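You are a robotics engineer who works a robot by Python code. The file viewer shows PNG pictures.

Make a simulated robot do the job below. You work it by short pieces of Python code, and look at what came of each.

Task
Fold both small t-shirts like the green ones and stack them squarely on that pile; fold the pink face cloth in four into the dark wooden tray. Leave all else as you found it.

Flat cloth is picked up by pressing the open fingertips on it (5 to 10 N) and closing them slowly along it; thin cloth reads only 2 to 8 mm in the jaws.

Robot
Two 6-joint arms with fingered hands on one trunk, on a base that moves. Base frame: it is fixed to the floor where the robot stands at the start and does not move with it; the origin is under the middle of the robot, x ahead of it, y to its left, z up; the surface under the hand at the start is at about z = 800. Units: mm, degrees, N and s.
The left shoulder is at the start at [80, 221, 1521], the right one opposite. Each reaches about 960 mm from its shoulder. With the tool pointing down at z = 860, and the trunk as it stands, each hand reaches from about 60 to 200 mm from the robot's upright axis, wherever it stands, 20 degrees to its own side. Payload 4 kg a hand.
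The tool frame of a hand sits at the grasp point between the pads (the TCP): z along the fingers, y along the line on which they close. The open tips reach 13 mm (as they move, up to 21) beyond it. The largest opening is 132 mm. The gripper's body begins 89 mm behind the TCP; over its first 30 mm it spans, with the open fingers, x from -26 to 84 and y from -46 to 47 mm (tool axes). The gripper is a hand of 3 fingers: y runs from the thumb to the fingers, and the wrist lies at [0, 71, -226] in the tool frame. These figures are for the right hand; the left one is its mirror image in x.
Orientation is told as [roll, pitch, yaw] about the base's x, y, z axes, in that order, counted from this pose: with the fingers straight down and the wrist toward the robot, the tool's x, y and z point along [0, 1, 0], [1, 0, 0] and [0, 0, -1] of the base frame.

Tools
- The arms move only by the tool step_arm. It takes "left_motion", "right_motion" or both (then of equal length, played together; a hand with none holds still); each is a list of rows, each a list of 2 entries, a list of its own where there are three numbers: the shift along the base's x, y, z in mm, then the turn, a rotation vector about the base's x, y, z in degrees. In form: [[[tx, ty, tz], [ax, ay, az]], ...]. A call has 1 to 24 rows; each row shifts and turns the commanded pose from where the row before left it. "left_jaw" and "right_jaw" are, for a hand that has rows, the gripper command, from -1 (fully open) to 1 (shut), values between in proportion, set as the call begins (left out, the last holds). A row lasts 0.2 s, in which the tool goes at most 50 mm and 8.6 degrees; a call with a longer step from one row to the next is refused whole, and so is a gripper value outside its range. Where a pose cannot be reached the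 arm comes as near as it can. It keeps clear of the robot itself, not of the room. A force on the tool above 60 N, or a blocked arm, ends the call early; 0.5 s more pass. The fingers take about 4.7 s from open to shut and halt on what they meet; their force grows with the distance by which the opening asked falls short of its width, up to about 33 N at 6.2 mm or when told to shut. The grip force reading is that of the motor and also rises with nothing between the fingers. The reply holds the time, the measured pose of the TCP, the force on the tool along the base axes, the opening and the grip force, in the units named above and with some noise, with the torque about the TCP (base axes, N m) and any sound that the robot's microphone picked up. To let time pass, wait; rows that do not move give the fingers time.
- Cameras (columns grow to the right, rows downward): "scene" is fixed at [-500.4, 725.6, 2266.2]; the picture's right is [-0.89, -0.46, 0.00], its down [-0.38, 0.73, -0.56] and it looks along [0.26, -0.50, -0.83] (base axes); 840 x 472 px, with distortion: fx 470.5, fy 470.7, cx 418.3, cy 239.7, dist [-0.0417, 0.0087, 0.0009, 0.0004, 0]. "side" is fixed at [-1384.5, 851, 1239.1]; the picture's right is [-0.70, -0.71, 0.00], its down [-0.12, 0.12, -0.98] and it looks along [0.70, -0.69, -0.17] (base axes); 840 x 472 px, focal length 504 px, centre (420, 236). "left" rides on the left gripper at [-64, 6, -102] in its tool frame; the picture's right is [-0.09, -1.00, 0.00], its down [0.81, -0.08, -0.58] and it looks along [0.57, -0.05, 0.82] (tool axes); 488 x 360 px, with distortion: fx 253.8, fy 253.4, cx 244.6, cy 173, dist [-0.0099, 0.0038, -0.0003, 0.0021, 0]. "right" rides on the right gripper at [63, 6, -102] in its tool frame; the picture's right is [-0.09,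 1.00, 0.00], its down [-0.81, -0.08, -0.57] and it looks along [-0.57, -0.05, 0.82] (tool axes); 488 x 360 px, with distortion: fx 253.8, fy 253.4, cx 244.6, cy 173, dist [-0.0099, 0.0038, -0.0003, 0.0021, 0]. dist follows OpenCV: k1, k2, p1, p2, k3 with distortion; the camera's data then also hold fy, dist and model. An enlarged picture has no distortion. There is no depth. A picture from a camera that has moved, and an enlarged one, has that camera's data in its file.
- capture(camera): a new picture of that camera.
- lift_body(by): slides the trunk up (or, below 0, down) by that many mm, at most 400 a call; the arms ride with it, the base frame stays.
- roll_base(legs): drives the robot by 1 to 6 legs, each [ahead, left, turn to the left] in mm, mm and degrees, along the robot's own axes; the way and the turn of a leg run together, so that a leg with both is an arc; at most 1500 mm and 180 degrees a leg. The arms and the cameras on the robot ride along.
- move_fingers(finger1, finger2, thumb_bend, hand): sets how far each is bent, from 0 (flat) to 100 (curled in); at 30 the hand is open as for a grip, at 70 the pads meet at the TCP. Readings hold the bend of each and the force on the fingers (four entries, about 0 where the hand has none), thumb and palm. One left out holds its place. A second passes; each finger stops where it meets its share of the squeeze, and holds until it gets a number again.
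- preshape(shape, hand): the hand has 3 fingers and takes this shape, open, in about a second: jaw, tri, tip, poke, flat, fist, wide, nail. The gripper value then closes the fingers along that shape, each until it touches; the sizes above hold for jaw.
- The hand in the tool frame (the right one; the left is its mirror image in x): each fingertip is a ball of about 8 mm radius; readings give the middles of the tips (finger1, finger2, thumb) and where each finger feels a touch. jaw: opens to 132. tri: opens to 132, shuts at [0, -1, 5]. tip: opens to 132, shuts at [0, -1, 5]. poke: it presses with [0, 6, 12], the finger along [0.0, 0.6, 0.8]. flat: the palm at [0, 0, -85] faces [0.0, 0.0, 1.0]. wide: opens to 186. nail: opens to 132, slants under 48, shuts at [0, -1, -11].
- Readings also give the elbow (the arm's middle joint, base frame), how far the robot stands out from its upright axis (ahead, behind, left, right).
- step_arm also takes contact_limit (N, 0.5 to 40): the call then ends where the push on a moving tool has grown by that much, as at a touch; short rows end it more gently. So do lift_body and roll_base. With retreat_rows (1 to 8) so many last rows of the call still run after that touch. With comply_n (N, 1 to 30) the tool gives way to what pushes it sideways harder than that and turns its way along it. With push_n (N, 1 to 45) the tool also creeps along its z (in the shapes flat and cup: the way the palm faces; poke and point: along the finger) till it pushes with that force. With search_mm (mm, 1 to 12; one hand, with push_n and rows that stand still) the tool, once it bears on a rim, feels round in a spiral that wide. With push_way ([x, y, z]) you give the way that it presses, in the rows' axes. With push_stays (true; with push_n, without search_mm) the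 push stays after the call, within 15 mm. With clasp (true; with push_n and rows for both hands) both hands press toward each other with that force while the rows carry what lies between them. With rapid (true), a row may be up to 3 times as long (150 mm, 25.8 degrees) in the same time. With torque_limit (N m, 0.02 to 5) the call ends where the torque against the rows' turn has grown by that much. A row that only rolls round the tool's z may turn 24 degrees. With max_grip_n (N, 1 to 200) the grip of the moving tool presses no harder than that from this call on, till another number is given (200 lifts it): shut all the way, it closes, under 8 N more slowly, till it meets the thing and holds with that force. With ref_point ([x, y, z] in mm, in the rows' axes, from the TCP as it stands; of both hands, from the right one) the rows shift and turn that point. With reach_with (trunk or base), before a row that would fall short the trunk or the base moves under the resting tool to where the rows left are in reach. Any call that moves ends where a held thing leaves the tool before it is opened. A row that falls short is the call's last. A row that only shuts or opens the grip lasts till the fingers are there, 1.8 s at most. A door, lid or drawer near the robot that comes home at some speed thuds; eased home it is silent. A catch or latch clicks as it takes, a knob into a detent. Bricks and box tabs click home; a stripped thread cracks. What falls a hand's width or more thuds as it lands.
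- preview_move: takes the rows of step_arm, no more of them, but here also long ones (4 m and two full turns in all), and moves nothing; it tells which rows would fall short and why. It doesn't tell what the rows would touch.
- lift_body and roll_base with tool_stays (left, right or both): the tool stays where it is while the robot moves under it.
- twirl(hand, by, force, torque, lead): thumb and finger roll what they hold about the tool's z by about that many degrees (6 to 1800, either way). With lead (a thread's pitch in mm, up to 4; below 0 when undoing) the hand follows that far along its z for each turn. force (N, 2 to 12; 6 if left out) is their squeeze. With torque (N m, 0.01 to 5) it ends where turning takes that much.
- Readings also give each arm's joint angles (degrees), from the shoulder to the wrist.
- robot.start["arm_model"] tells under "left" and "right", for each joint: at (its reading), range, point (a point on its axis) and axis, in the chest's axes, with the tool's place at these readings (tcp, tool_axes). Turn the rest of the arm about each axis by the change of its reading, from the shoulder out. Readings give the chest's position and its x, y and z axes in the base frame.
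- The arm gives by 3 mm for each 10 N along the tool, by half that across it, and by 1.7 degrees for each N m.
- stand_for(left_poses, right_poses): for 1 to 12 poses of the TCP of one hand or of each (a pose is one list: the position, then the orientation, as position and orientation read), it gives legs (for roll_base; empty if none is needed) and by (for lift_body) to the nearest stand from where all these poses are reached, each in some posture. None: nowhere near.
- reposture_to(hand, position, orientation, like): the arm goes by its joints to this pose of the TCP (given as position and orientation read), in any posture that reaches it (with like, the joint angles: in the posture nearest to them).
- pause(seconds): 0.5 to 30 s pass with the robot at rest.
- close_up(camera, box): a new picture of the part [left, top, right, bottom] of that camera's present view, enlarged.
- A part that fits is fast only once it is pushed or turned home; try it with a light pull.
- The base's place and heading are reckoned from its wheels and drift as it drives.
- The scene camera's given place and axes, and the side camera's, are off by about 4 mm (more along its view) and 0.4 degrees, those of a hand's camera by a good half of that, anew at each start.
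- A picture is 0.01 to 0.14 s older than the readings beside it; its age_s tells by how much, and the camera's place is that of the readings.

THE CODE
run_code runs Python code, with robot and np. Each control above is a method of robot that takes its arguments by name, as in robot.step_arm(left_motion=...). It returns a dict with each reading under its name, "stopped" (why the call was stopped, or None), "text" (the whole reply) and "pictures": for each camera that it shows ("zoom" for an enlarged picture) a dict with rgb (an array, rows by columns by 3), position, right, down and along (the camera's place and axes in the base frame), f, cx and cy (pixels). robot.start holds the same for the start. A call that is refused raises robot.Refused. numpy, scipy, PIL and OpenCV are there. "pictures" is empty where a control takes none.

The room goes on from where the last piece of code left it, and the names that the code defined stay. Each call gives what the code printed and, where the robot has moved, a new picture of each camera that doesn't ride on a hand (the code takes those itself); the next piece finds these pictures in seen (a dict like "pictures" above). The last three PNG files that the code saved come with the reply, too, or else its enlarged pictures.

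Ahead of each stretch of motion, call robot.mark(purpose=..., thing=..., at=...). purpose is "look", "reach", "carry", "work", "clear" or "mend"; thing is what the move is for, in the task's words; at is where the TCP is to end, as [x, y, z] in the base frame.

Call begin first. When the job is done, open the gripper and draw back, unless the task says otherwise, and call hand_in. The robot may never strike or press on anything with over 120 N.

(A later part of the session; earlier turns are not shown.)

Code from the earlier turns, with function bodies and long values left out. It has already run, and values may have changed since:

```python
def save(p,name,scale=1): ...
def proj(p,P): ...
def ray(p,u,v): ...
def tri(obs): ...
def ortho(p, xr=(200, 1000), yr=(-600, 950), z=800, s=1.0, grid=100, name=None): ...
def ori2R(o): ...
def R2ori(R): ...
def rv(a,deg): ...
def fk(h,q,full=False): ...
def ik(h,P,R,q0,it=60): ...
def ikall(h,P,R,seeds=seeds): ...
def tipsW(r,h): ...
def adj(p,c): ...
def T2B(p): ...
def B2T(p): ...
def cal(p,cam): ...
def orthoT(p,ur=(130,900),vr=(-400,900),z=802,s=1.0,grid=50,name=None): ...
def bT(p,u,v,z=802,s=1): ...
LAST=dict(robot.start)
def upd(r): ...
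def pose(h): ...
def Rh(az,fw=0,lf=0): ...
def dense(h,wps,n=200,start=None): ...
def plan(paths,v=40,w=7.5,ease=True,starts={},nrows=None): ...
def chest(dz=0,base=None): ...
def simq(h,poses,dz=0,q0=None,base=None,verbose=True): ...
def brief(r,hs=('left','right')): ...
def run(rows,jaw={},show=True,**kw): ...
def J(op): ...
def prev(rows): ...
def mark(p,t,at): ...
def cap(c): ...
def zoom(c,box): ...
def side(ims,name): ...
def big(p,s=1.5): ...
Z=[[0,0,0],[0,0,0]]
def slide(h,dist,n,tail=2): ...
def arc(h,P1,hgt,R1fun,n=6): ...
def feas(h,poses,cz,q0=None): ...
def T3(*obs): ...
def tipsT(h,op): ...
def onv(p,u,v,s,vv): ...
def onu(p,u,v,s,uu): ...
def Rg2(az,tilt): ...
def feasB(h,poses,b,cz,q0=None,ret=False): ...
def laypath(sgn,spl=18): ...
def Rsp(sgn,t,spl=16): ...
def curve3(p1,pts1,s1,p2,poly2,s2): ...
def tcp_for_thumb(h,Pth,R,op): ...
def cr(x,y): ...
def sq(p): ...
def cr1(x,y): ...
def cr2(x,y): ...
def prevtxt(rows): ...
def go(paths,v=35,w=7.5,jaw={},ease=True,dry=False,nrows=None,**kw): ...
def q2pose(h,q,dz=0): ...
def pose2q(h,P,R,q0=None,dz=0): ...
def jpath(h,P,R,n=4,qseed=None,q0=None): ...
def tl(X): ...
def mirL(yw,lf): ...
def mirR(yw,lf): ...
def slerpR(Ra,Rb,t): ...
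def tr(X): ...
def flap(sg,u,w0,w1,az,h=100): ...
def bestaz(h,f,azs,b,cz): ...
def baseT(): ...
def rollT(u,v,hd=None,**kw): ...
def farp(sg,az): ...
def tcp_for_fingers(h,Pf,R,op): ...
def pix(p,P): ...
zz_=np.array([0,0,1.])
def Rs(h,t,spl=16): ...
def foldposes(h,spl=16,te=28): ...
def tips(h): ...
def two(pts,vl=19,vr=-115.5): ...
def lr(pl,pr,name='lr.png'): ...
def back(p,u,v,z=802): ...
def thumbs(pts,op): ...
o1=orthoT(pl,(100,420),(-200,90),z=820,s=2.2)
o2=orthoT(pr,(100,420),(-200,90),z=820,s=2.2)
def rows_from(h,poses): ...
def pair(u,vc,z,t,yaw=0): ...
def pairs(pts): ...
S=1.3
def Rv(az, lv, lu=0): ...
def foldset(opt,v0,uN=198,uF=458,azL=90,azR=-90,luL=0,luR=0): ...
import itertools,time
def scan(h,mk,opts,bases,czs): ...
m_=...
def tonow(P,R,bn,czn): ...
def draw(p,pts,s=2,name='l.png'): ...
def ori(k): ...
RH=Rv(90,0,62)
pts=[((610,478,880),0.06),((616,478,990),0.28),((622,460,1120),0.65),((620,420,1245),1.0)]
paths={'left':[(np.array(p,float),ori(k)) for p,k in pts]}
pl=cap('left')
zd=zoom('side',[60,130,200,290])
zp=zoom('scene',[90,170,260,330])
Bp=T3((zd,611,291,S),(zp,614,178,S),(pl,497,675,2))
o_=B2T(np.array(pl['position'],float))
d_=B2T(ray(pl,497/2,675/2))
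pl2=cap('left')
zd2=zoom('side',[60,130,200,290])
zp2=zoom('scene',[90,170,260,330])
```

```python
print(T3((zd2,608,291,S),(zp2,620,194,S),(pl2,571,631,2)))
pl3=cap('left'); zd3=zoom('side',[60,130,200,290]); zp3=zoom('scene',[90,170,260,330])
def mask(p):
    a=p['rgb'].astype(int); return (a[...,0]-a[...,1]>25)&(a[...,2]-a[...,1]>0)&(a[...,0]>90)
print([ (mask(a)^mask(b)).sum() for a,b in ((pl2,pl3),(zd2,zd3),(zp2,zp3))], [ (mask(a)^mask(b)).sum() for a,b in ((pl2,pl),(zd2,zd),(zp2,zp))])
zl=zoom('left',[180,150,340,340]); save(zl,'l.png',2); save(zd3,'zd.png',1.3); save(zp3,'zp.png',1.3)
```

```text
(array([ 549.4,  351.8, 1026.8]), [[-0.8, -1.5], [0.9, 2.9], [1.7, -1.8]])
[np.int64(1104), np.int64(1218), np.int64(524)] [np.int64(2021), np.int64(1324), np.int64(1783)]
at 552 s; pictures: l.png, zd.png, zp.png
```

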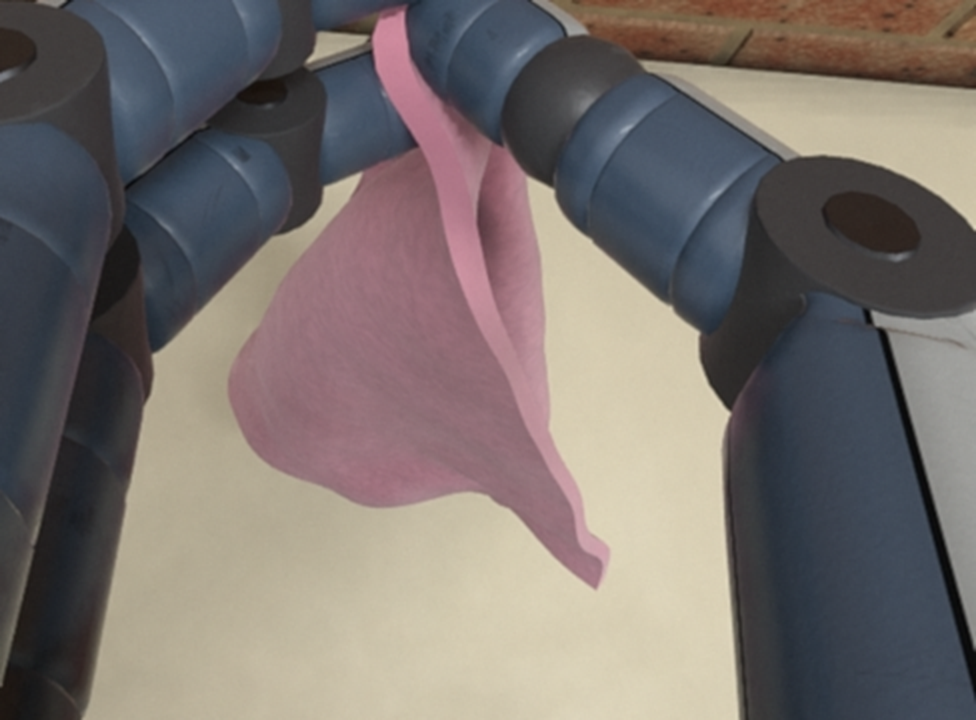

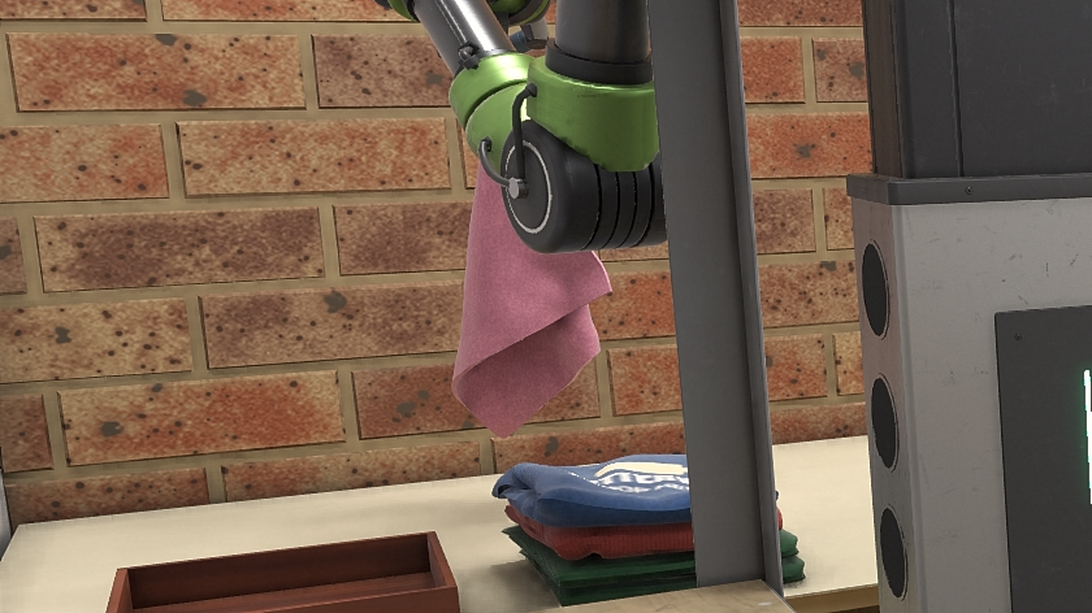

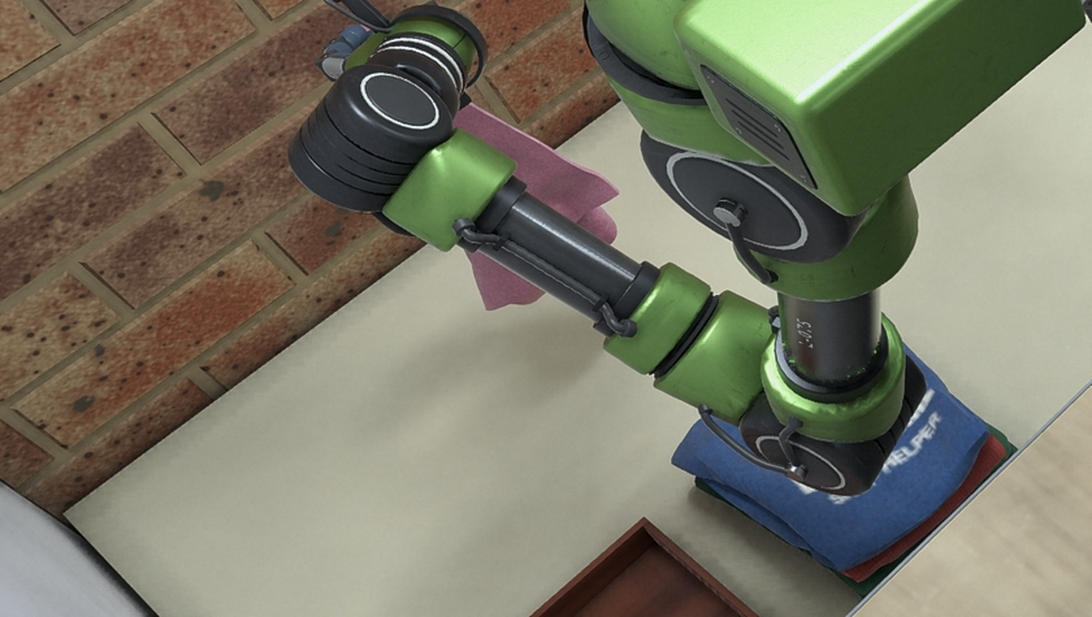

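```python
RH2=rv(zz_,-35)@RH
PR,RR=pose('right'); RB=rv(zz_,20)@Rv(-90,0,80)
paths={'left':[(np.array([615,260,1225.]),slerpR(RH,RH2,0.4)),(np.array([595,70,1190.]),slerpR(RH,RH2,0.9)),(np.array([585,5,1172.]),RH2),(np.array([585,0,1152.]),RH2)],
       'right':[(PR+(np.array([425,-62,958.])-PR)*k,slerpR(RR,RB,k)) for k in (0.3,0.7,0.9,1.0)]}
go(paths,v=30,dry=True)
```

```text
left err 0.5 margins [ 81.  74.  24. 108.  30. 104.] maxstep 4 q [-26.  13.   0. 101.  53. -68.  57.] | wrist u<=462 v 172..480 elbow u>=148 v 315..397 z>=1146
right err 0.2 margins [ 68.  45.  43.  83.  22. 159.] maxstep 2 q [ 35. -19.   0.  90.  81. -93. -13.] | wrist u<=240 v -220..-204 elbow u>=-21 v -23..-8 z>=1144
ok 16 rows
at 552 s; pictures: scene, side
```

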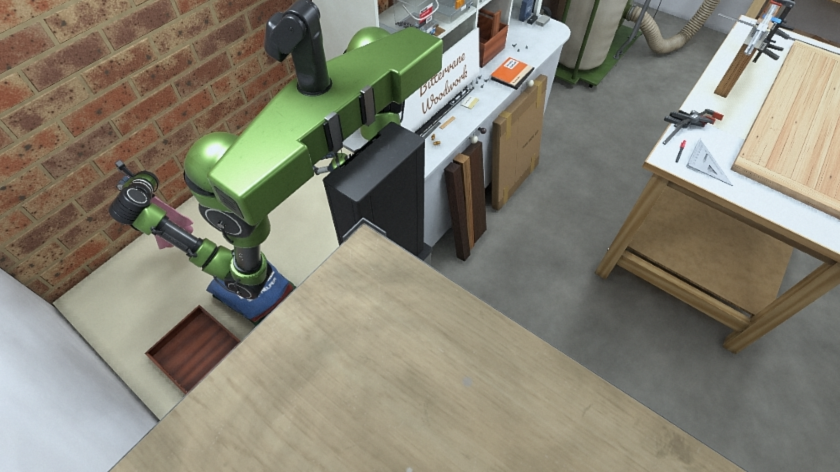

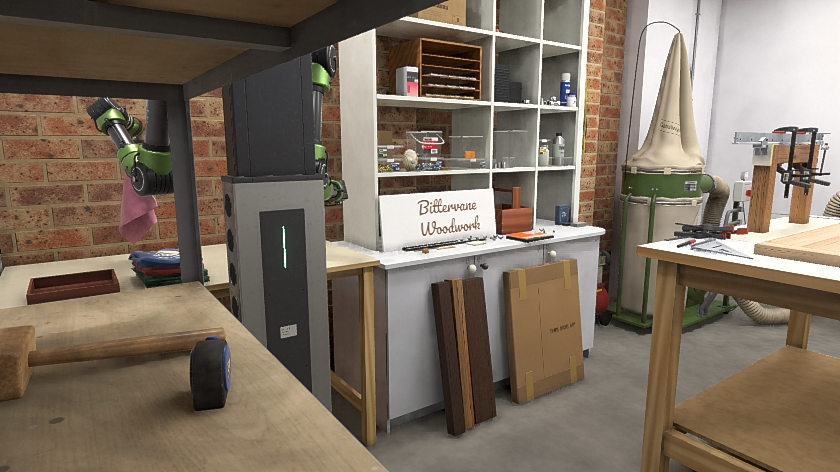

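```python
mark('reach','pink face cloth second corner',[505,-15,950])
r=go(paths,v=30)
time.sleep(1.5)
pl=cap('left'); pr=cap('right'); save(pl,'l.png',2); save(pr,'r.png',2)
```

```text
left err 0.5 margins [ 81.  74.  24. 108.  30. 104.] maxstep 4 q [-26.  13.   0. 101.  53. -68.  57.] | wrist u<=462 v 172..480 elbow u>=148 v 315..397 z>=1146
right err 0.2 margins [ 68.  45.  43.  83.  22. 159.] maxstep 2 q [ 35. -19.   0.  90.  81. -93. -13.] | wrist u<=240 v -220..-204 elbow u>=-21 v -23..-8 z>=1144
t 556.8 stopped: None
  left [5.8510e+02 2.0000e-01 1.1516e+03] az 55 zdir [ 0.73 -0.5  -0.47] F [-2.4  0.5 -3. ] open 0.0 grip 33.2 ff [0.1, 0.0, 0.1, 0.0, 0.0, 0.0]
  right [424.4 -61.8 957.9] az -70 zdir [ 0.93  0.34 -0.17] F [-0.  -0.5  0.1] open 39.4 grip 0.0 ff [0.0, 0.0, 0.0, 0.0, 0.0, 0.1]
at 559 s; pictures: scene, side, l.png, r.png
```

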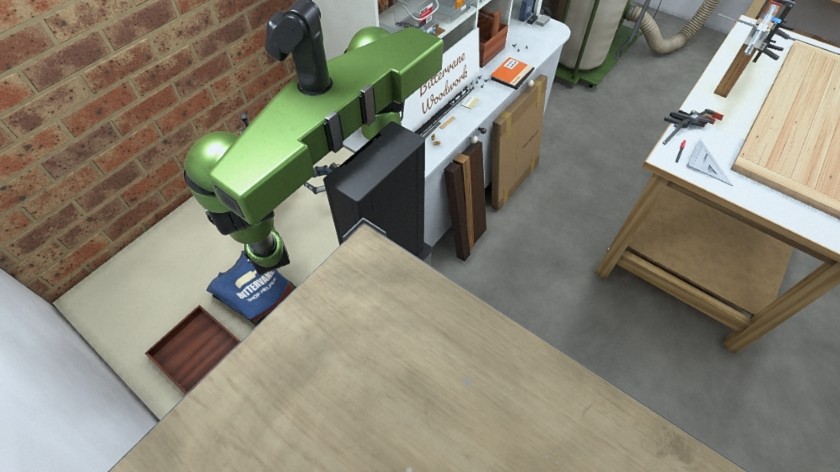

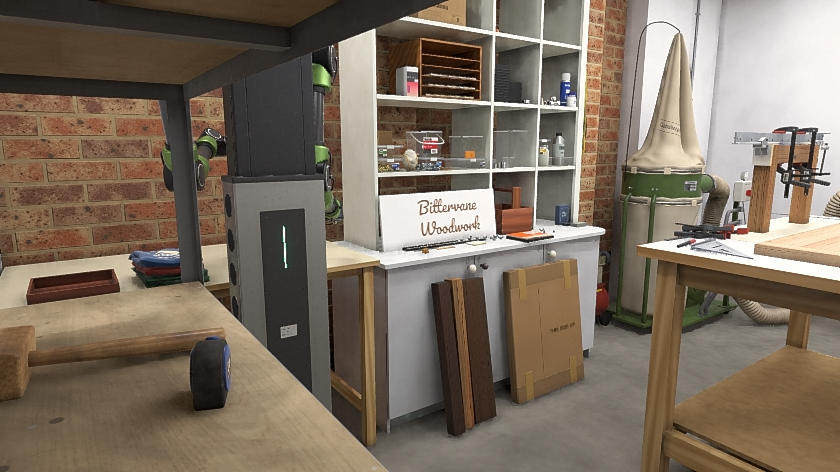

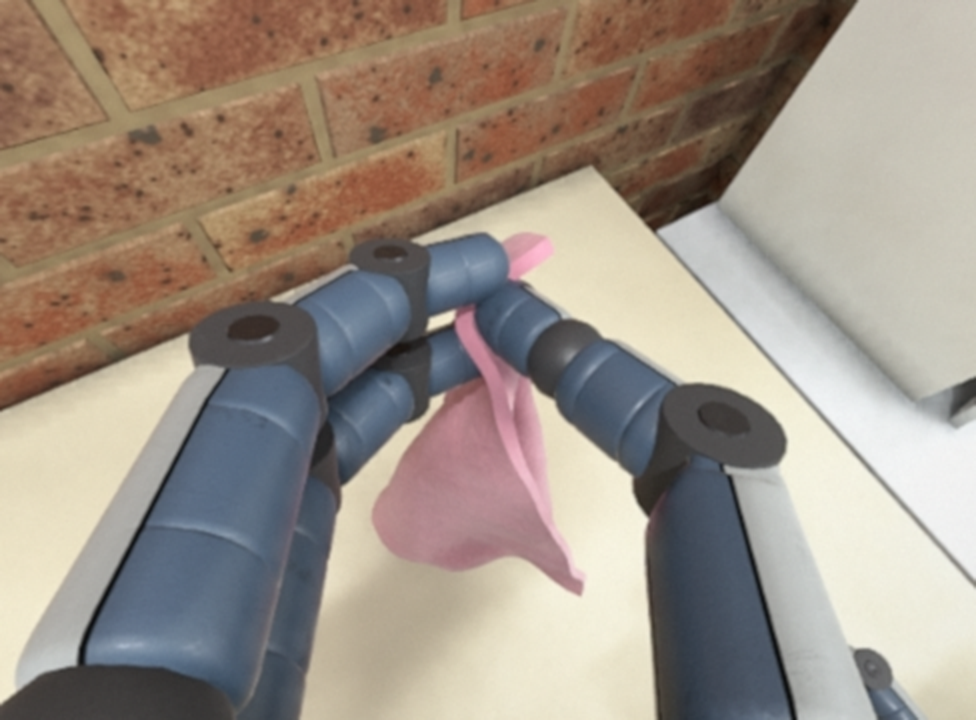

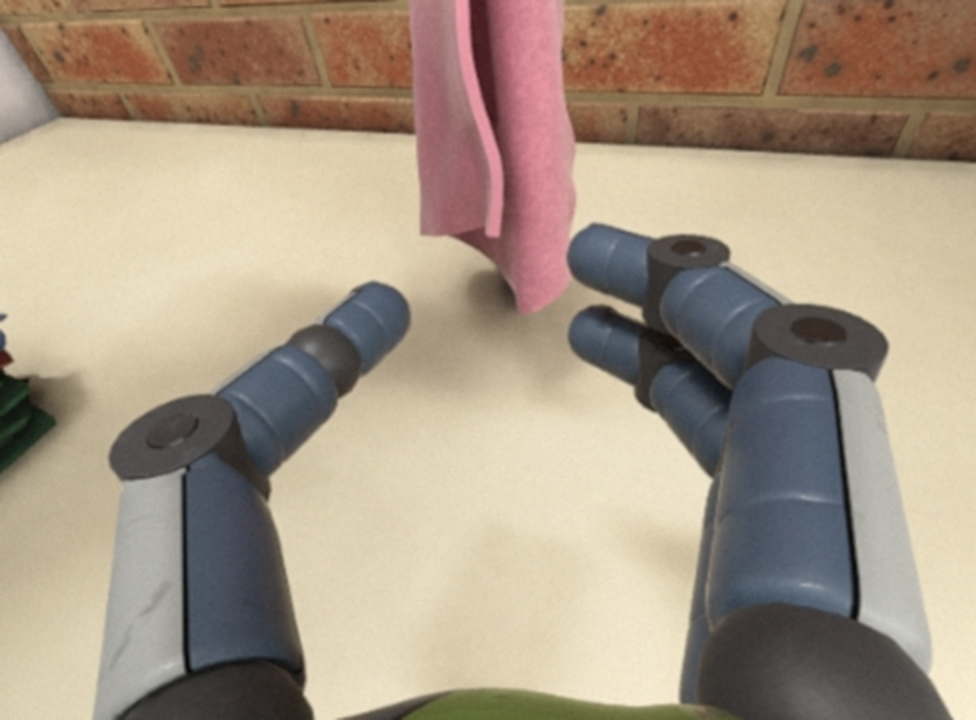

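```python
print('B',T3((pl,581,594,2),(pr,492,236,2)))
c1=curve3(pr,[(492,236),(497,190),(492,150),(478,110),(466,60),(462,10)],2,pl,[(581,594),(582,578),(565,555),(548,520),(530,485),(510,445),(495,400)],2)
c2=curve3(pr,[(485,232),(460,233),(440,234),(422,234)],2,pl,[(578,594),(550,575),(520,557),(490,560),(460,570),(420,568),(385,545)],2)
pl2=cap('left'); pr2=cap('right'); print((mask(pl)^mask(pl2)).sum(),(mask(pr)^mask(pr2)).sum())
```

```text
B (array([499.3, -31.5, 926.4]), [[0.3, -0.7], [-1.1, 0.3]])
(492, 236) -> [500.5 -32.1 926.1] [581. 590.] err 0.2
(497, 190) -> [508.4 -32.8 941.6] [581. 576.] err 0.0
(492, 150) -> [515.6 -29.6 953.9] [574. 566.] err 0.1
(478, 110) -> [514.5 -26.2 968.9] [576. 570.] err 0.0
(466, 60) -> [517.9 -22.5 984.1] [574. 566.] err 0.2
(462, 10) -> [526.7 -19.3 996.9] [564. 552.] err 0.1
(485, 232) -> [508.2 -25.9 922.3] [564. 584.] err 0.0
(460, 233) -> [544.2   3.6 895.4] [488. 561.] err 0.2
(440, 234) -> [547.7  16.8 891.1] [468. 568.] err 0.3
(422, 234) -> [558.2  34.2 882.3] [437. 569.] err 0.0
423 1797
at 560 s; pictures: none, as the robot has not moved
```

```python
RB=rv(zz_,30)@Rv(-90,0,80)
PB=np.array([520,-22,936.])
paths={'right':[(PB-50*RB[:,2],slerpR(pose('right')[1],RB,0.8)),(PB,RB)]}
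r=go(paths,v=18,jaw={'right':J(34)})
pr=cap('right'); pl=cap('left'); lr(pl,pr)
```

```text
right err 0.5 margins [ 73.  49.  59.  82.  21. 157.] maxstep 4 q [ 21.  -2.   0.  71.  82. -89. -15.] | wrist u<=362 v -212..-194 elbow u>=-5 v -82..-31 z>=1135
t 562.3 stopped: None
  right [520.2 -21.3 935.5] az -60 zdir [ 0.85  0.5  -0.17] F [ 0.1 -1.3 -0.7] open 33.4 grip 0.0 ff [0.1, 0.1, 0.0, 0.1, 0.0, 0.1]
at 563 s; pictures: scene, side, lr.png
```

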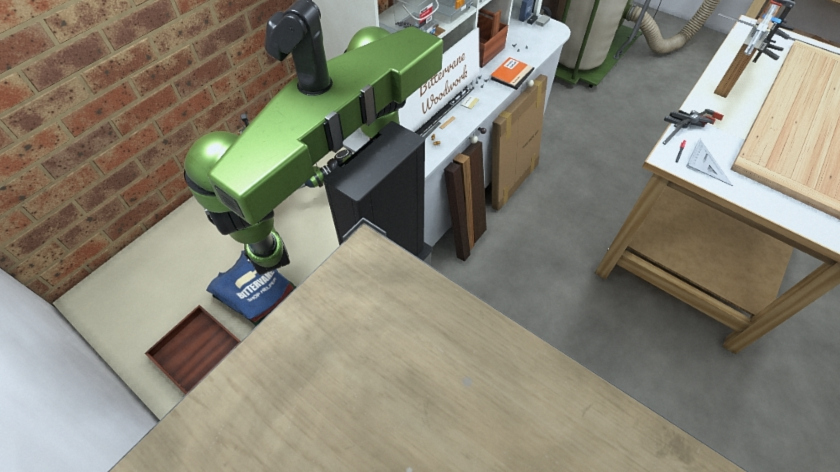

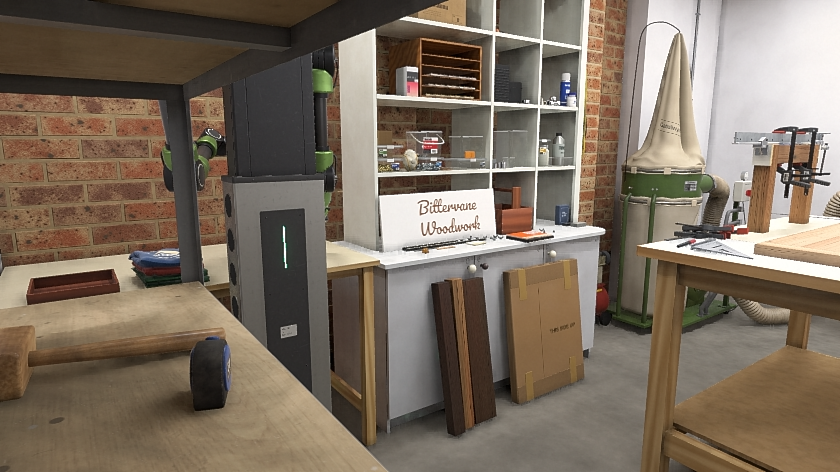

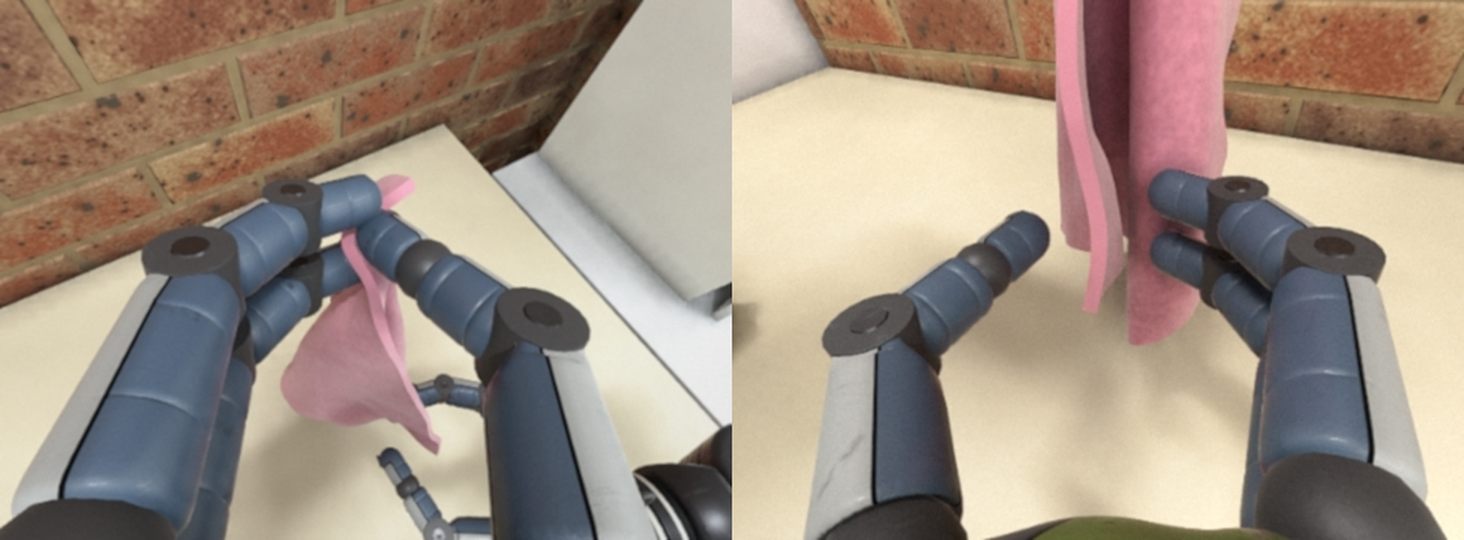

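```python
r=run({'right':[Z]},jaw={'right':1})
pr=cap('right'); pl=cap('left'); lr(pl,pr)
print(np.linalg.norm(pose('left')[0]-pose('right')[0]))
t0=time.time(); out=[]
seq=[(-40,1090,0),(40,990,-10),(160,890,-15),(275,835,-20),(225,895,-10),(140,935,0),(60,890,10),(20,830,20)]
bases=[b_ for b_ in itertools.product((-220,-160,-100),(-80,-20,40,100),(-45,-30,-15)) if np.hypot(b_[0]+333,b_[1]-380)>=330 and np.hypot(b_[0]-200,b_[1]+325)>=340]
for opt,v0 in ((1,120),(1,40),(2,-100),(2,-180)):
  sg=-1 if opt==1 else 1
  for b_ in bases:
    for cz in (1512,1570):
      mL=[(-99 if (m_:=feasB('left',[(np.array([435,v0+sg*d_,z_],float),Rv(90,sg*l_,lu)) for d_,z_,l_ in seq],b_,cz)) is None else round(m_),lu) for lu in (35,)]
      if max(mL)[0]<12: continue
      mR=[(-99 if (m_:=feasB('right',[(np.array([200,v0+sg*d_,z_],float),Rv(-90,sg*l_,lu)) for d_,z_,l_ in seq],b_,cz)) is None else round(m_),lu) for lu in (10,30)]
      out.append((min(max(mL)[0],max(mR)[0]),opt,v0,b_,cz,max(mL),max(mR)))
out.sort(key=lambda t:-t[0]); print(time.time()-t0)
for o_ in out[:15]: print(o_)
```

```text
t 565.4 stopped: None
  right [520.4 -21.7 935.7] az -60 zdir [ 0.85  0.5  -0.17] F [ 0.  -1.2 -0.7] open 0.0 grip 33.0 ff [0.1, 0.0, 0.0, 0.0, 0.0, 0.1]
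226.44473939572975
10.861921310424805
(20, 1, 40, (-220, -80, -30), 1512, (20, 35), (27, 30))
(19, 1, 120, (-220, -80, -15), 1512, (20, 35), (19, 30))
(19, 1, 120, (-220, -20, -30), 1512, (19, 35), (22, 30))
(19, 1, 120, (-220, 40, -30), 1512, (19, 35), (31, 30))
(18, 1, 40, (-220, -20, -30), 1512, (18, 35), (32, 30))
(18, 2, -100, (-220, 40, -30), 1512, (27, 35), (18, 30))
(18, 2, -180, (-220, -20, -30), 1512, (26, 35), (18, 30))
(18, 2, -180, (-160, -20, -45), 1512, (18, 35), (18, 30))
(18, 2, -180, (-160, 40, -45), 1570, (18, 35), (19, 30))
(17, 1, 120, (-160, -80, -15), 1512, (17, 35), (23, 30))
(17, 1, 120, (-160, -20, -15), 1512, (17, 35), (30, 10))
(17, 1, 40, (-160, -80, -30), 1570, (17, 35), (19, 30))
(17, 1, 40, (-160, -80, -15), 1512, (17, 35), (29, 10))
(17, 2, -180, (-100, 40, -45), 1570, (21, 35), (17, 30))
(16, 1, 120, (-220, -20, -15), 1512, (16, 35), (31, 30))
at 565 s; pictures: scene, side, lr.png
```

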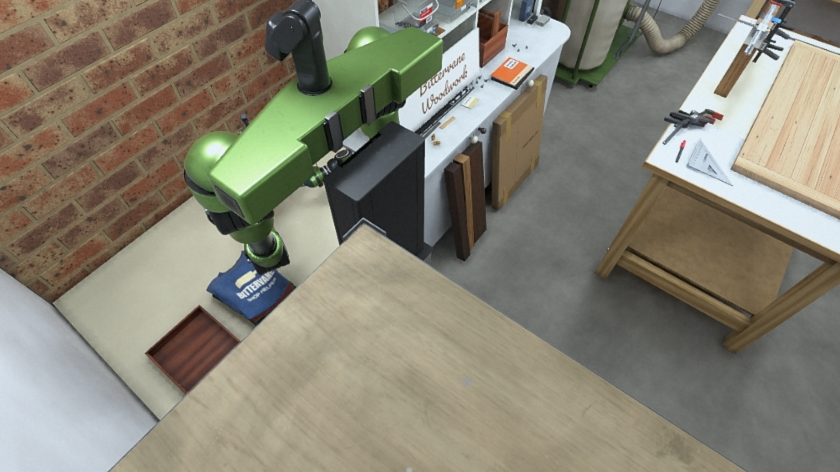

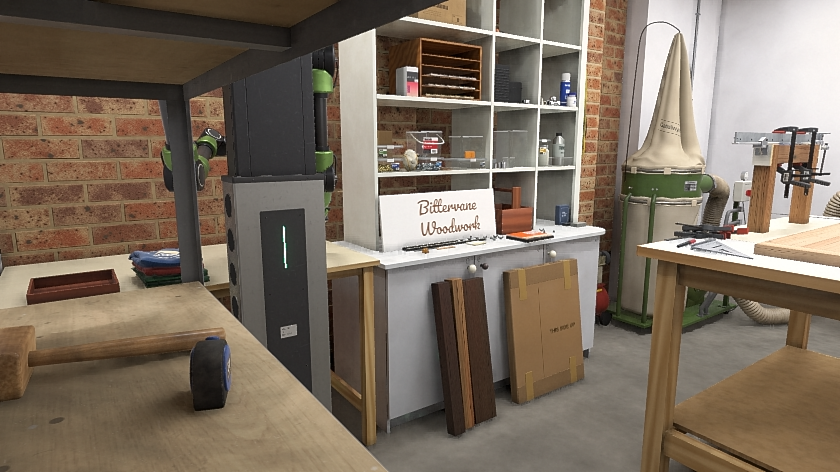

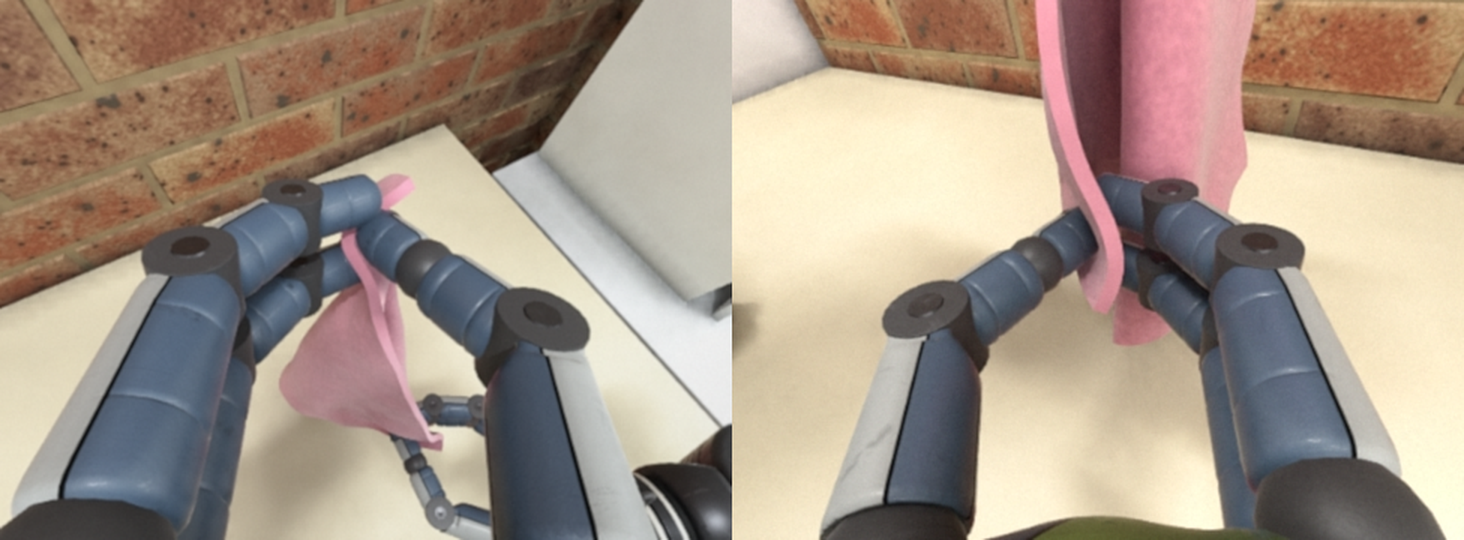

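```python
bn=(-220,0,-30); czn=LAST['chest position'][2]; V0=-160
uN,uF=203,430
TL=tonow([uF,V0-40,1100],Rv(90,0,35),bn,czn); TR=tonow([uN,V0-40,1100],Rv(-90,0,28),bn,czn)
print(np.round(TL[0]),np.round(TR[0]))
PL,RL=pose('left'); PR,RR=pose('right')
c0=(PL+PR)/2; c1=(TL[0]+TR[0])/2; d0=(PL-PR)/np.linalg.norm(PL-PR); d1=(TL[0]-TR[0])/np.linalg.norm(TL[0]-TR[0])
paths={'left':[],'right':[]}
for k in np.linspace(0,1,7)[1:]:
    om=np.arccos(d0@d1); dd=(np.sin((1-k)*om)*d0+np.sin(k*om)*d1)/np.sin(om)
    cc=c0+(c1-c0)*np.array([k,k,min(1,1.3*k)])
    paths['left'].append((cc+dd*113.3,slerpR(RL,TL[1],k))); paths['right'].append((cc-dd*113.3,slerpR(RR,TR[1],k)))
    print(np.round(paths['left'][-1][0]),np.round(paths['right'][-1][0]))
go(paths,v=28,dry=True)
seq=[(-40,1090,0),(40,990,-10),(160,890,-15),(290,835,-20),(225,895,-10),(140,935,0),(60,890,10),(20,830,20)]
for b_ in (bn,(-200,0,-30),(-220,-20,-30),(-220,20,-35)):
  print(b_,feasB('left',[(np.array([uF,V0+d_,z_],float),Rv(90,l_,35)) for d_,z_,l_ in seq],b_,czn),feasB('right',[(np.array([uN,V0+d_,z_],float),Rv(-90,l_,28)) for d_,z_,l_ in seq],b_,czn))
```

```text
[ 646.  293. 1100.] [ 448.  182. 1100.]
[ 603.   53. 1154.] [501.   8. 957.]
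[ 619.  105. 1153.] [483.  39. 983.]
[ 631.  155. 1147.] [ 469.   72. 1013.]
[ 640.  203. 1139.] [ 458.  106. 1046.]
[ 645.  250. 1124.] [ 451.  143. 1076.]
[ 646.  293. 1100.] [ 449.  182. 1100.]
left err 0.3 margins [ 82.  77.  38. 112.  46.  55.] maxstep 5 q [ -9.  13.   0. 105.  14. -69. 117.] | wrist u<=498 v 178..291 elbow u>=161 v 318..346 z>=1151
right err 0.0 margins [83. 52. 24. 83. 17. 82.] maxstep 10 q [-24.   3.   0. 121.  43. -98.  90.] | wrist u<=391 v -186..68 elbow u>=1 v -79..-51 z>=1135
ok 13 rows
(-220, 0, -30) 26.303187907282393 18.348704704005698
(-200, 0, -30) 27.30674543075098 16.316409325257922
(-220, -20, -30) 27.24327506983463 12.643379123581092
(-220, 20, -35) 26.782456005931117 16.87976157092912
at 565 s; pictures: scene, side
```

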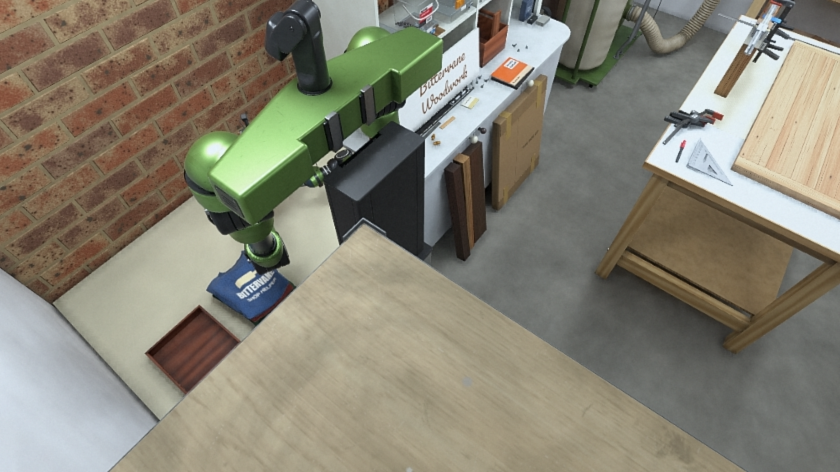

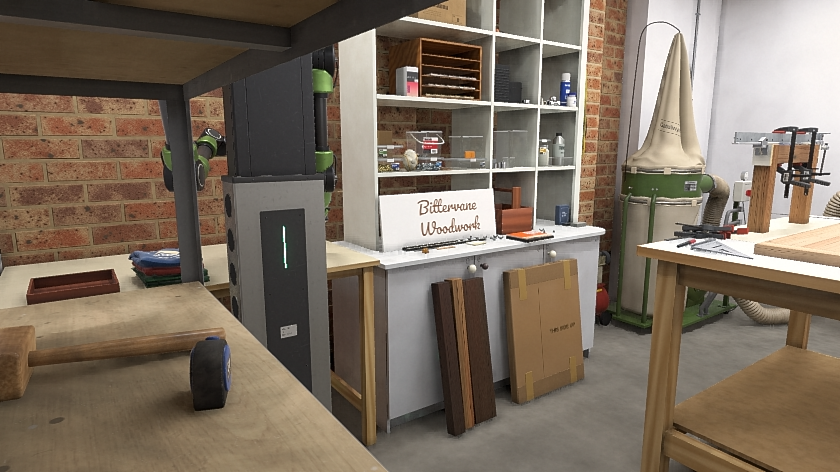

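```python
mark('work','pink face cloth, spread and lay flat',[430,130,835])
r=go(paths,v=28)
pl=cap('left'); pr=cap('right'); lr(pl,pr,'lr0.png')
zd=zoom('side',[120,150,260,290]); save(zd,'zd.png')
```

```text
left err 0.3 margins [ 82.  77.  38. 112.  46.  55.] maxstep 5 q [ -9.  13.   0. 105.  14. -69. 117.] | wrist u<=498 v 178..291 elbow u>=161 v 318..346 z>=1151
right err 0.0 margins [83. 52. 24. 83. 17. 82.] maxstep 10 q [-24.   3.   0. 121.  43. -98.  90.] | wrist u<=391 v -186..68 elbow u>=1 v -79..-51 z>=1135
t 569.1 stopped: None
  left [ 645.8  294.1 1100.4] az 119 zdir [ 0.5   0.28 -0.82] F [-3.   0.2 -2.2] open 0.0 grip 33.1 ff [0.1, 0.0, 0.0, 0.1, 0.0, 0.0]
  right [ 448.6  182.3 1100.4] az -60 zdir [ 0.41  0.23 -0.88] F [ 0.5 -0.  -0.1] open 0.0 grip 33.3 ff [0.0, 0.2, 0.1, 0.0, 0.1, 0.1]
at 570 s; pictures: scene, side, lr0.png, zd.png
```

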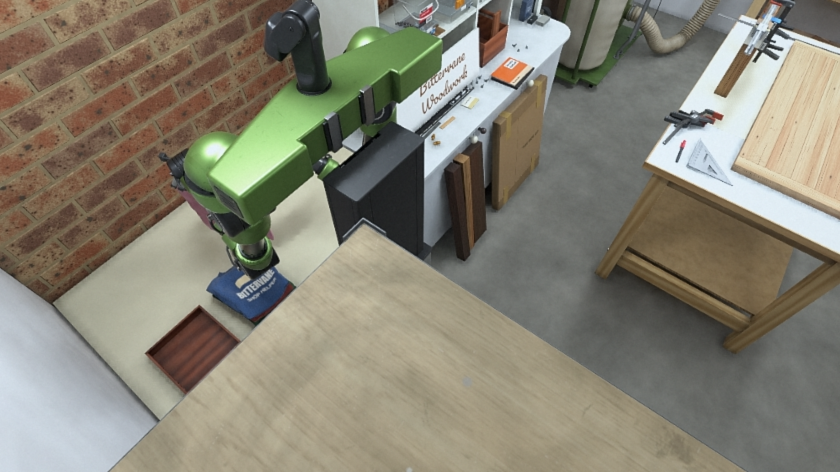

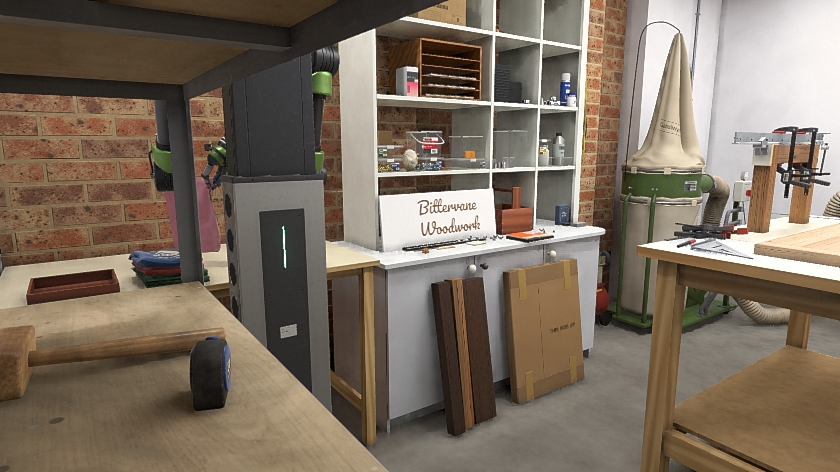

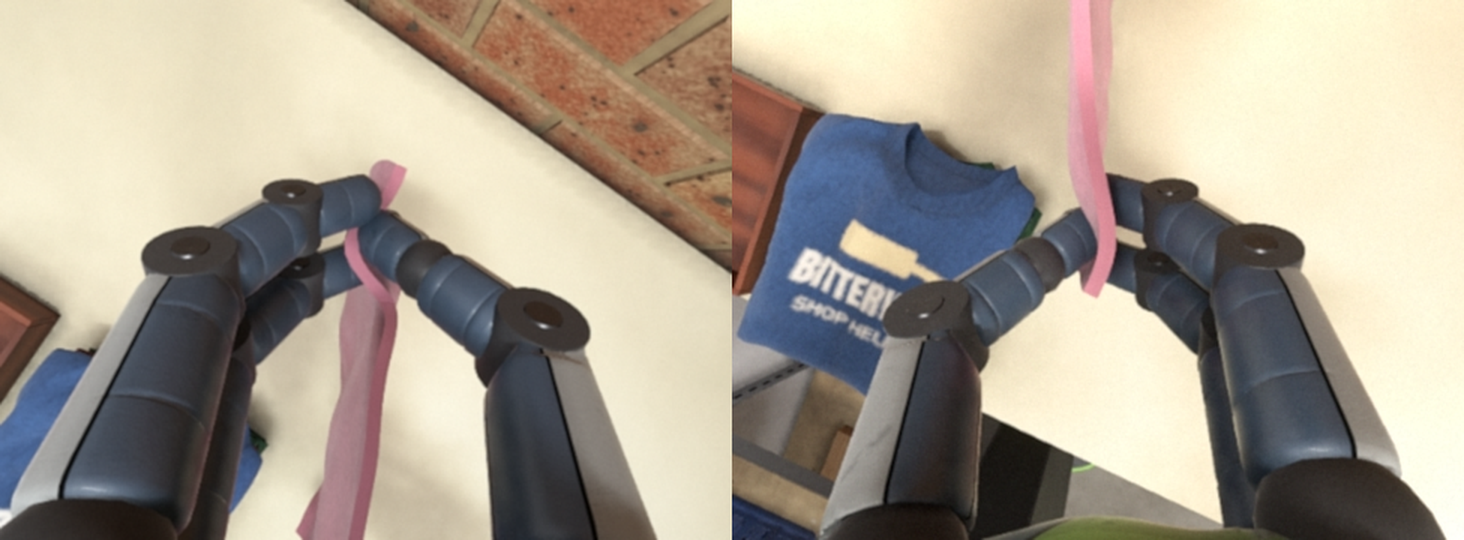

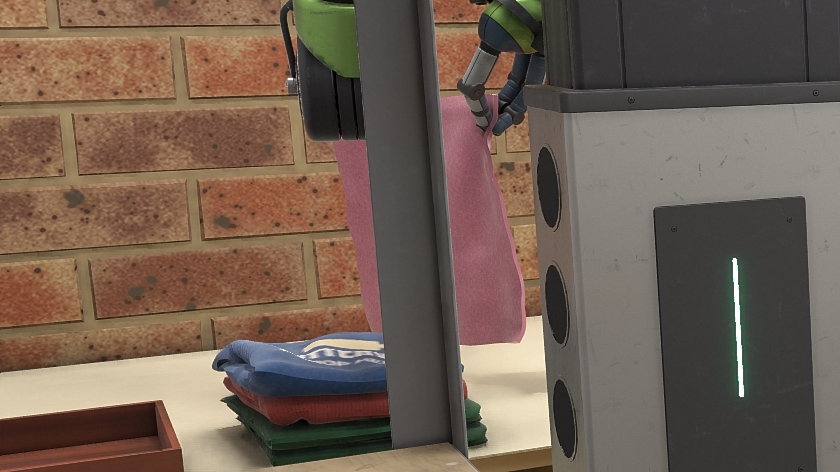

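```python
def onplane(p,x,y,s,P0,n):
    o_=B2T(np.array(p['position'],float)); d_=B2T(ray(p,(x+.5)/s-.5,(y+.5)/s-.5)); return (o_+d_*((np.array(P0)-o_)@n)/(d_@n)).round(1)
n_=np.array([-0.5,0.866,0]); P0=pose('right')[0]
print('bottom near',onplane(zd,522,341,1,P0,n_),'top near',onplane(zd,497,96,1,P0,n_),'bottom mid',onplane(zd,462,345,1,P0,n_))
r=rollT(*bn)
pl=cap('left'); pr=cap('right'); lr(pl,pr,'lr0.png')
zp=zoom('scene',[240,120,420,270]); save(zp,'zp.png')
```

```text
bottom near [432.9 173.2 853.8] top near [ 442.1  178.5 1123.9] bottom mid [514.3 220.2 840.7]
t 574.1 stopped: None
  left [ 433.1 -200.1 1099.9] az 90 zdir [ 0.57 -0.01 -0.82] F [-2.7  1.4 -1.7] open 0.0 grip 33.0 ff [0.1, 0.1, 0.0, 0.0, 0.0, 0.1]
  right [ 205.3 -199.7 1100. ] az -90 zdir [ 0.47 -0.01 -0.88] F [ 1.3 -0.3 -0.3] open 0.0 grip 33.3 ff [0.0, 0.0, 0.0, 0.0, 0.0, 0.0]
base [-214.7    2.4  -30.3] chest z 1512.0
at 575 s; pictures: scene, side, lr0.png, zp.png
```

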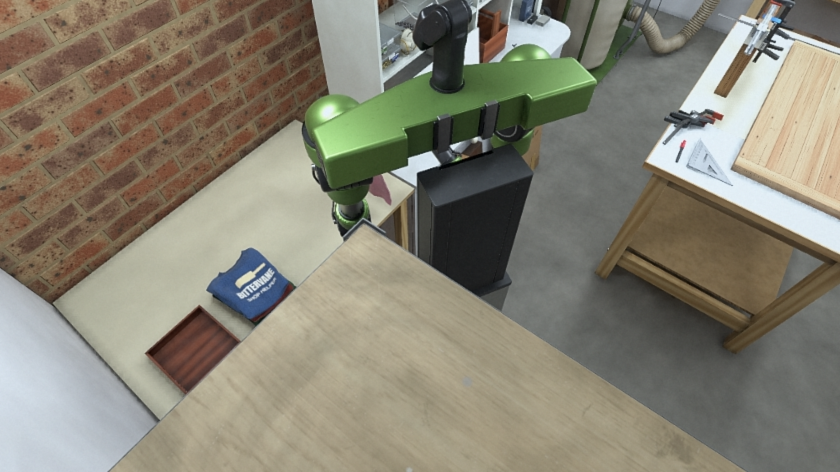

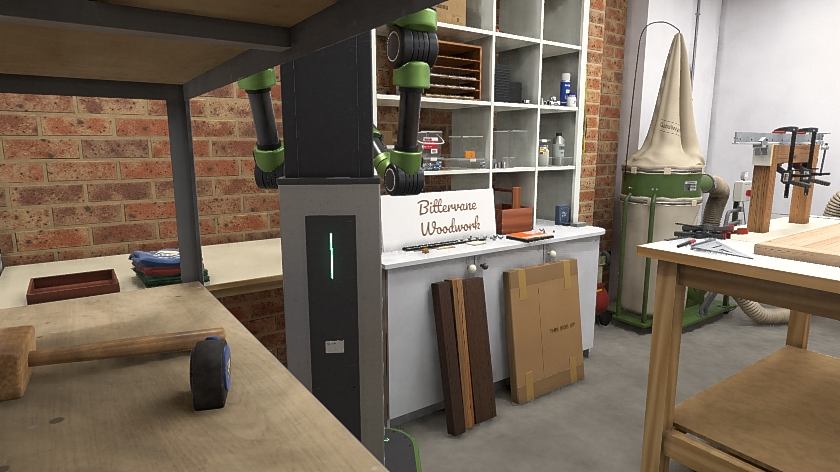

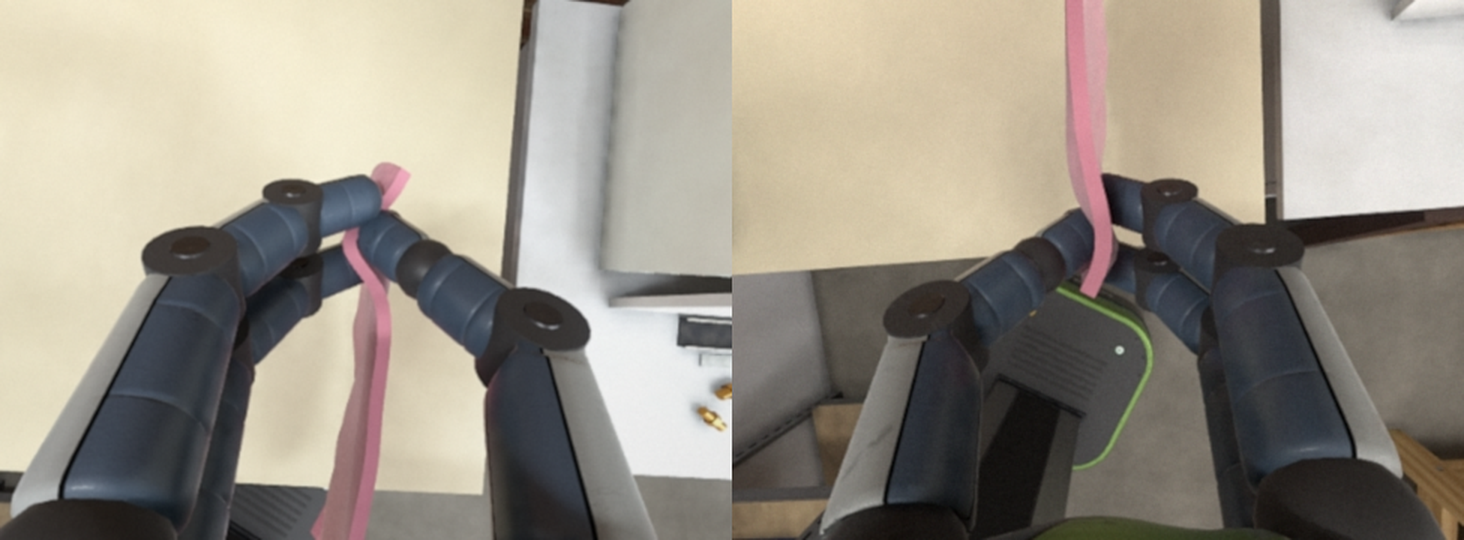

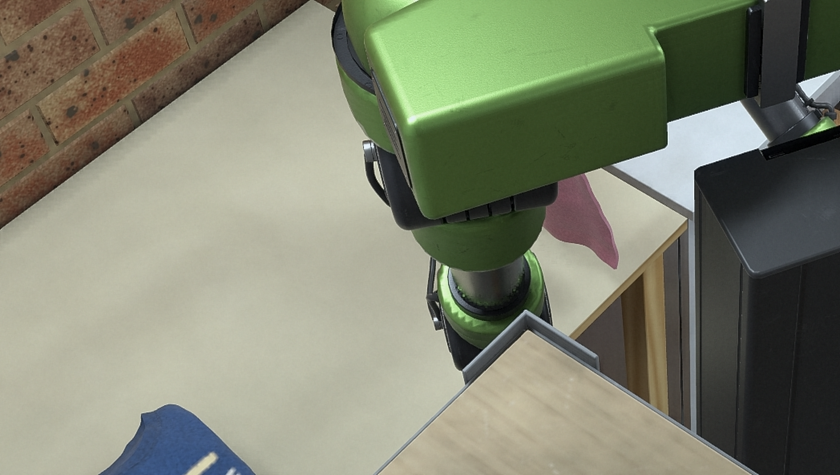

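```python
uN,uF=204,431.5
def ab(pts,luL=35,luR=28):
    return {'left':[(np.array([uF,v_,z_],float),Rv(90,l_,luL)) for v_,z_,l_ in pts],'right':[(np.array([uN,v_,z_],float),Rv(-90,l_,luR)) for v_,z_,l_ in pts]}
paths=ab([(-192,1078,0),(-160,1042,-4),(-100,985,-10),(-10,900,-15),(65,850,-19),(112,838,-20)])
r=go(paths,v=24)
pl=cap('left'); pr=cap('right'); lr(pl,pr,'lr0.png')
o1=orthoT(pl,(130,520),(-230,190),z=805,s=1.6); o2=orthoT(pr,(130,520),(-230,190),z=805,s=1.6)
side([o1,o2],'o.png')
zp=zoom('scene',[270,160,420,270]); o=orthoT(zp,(130,520),(-230,190),z=805,s=2,name='os.png')
```

```text
left err 0.3 margins [62. 61. 43. 91. 45. 55.] maxstep 6 q [ 45.   0.   0.  70.  73. -70.  41.] | wrist u<=302 v -125..241 elbow u>=-30 v 80..165 z>=1135
right err 0.4 margins [ 33.  64.  27. 121.  18.  54.] maxstep 6 q [-74.  22.   0.  53.   2. -43. 118.] | wrist u<=98 v -266..113 elbow u>=-232 v -231..-106 z>=1136
right hand would fall short: row 18, 19 (row 18: the arm would meet the other arm; short by 6.0 mm and 0.0 degrees; the last pose is in reach with the trunk moved by 50.0 mm; with reach_with the robot looks for a place from which the rows are in reach)
left fingertips at the last pose, as now bent (base frame): [[456.0, 36.0, 840.0], [435.0, 34.0, 828.0], [443.0, 28.0, 838.0]]
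right fingertips at the last pose, as now bent (base frame): [[232.0, 68.0, 840.0], [211.0, 72.0, 830.0], [222.0, 79.0, 834.0]]

Traceback (most recent call last):
  File "code239", line 5, in <module>
    r=go(paths,v=24)
  File "code108", line 12, in go
    if bad: raise RuntimeError('path not OK, nothing moved')
            ^^^^^^^^^^^^^^^^^^^^^^^^^^^^^^^^^^^^^^^^^^^^^^^^
RuntimeError: path not OK, nothing moved
at 577 s; pictures: scene, side
```

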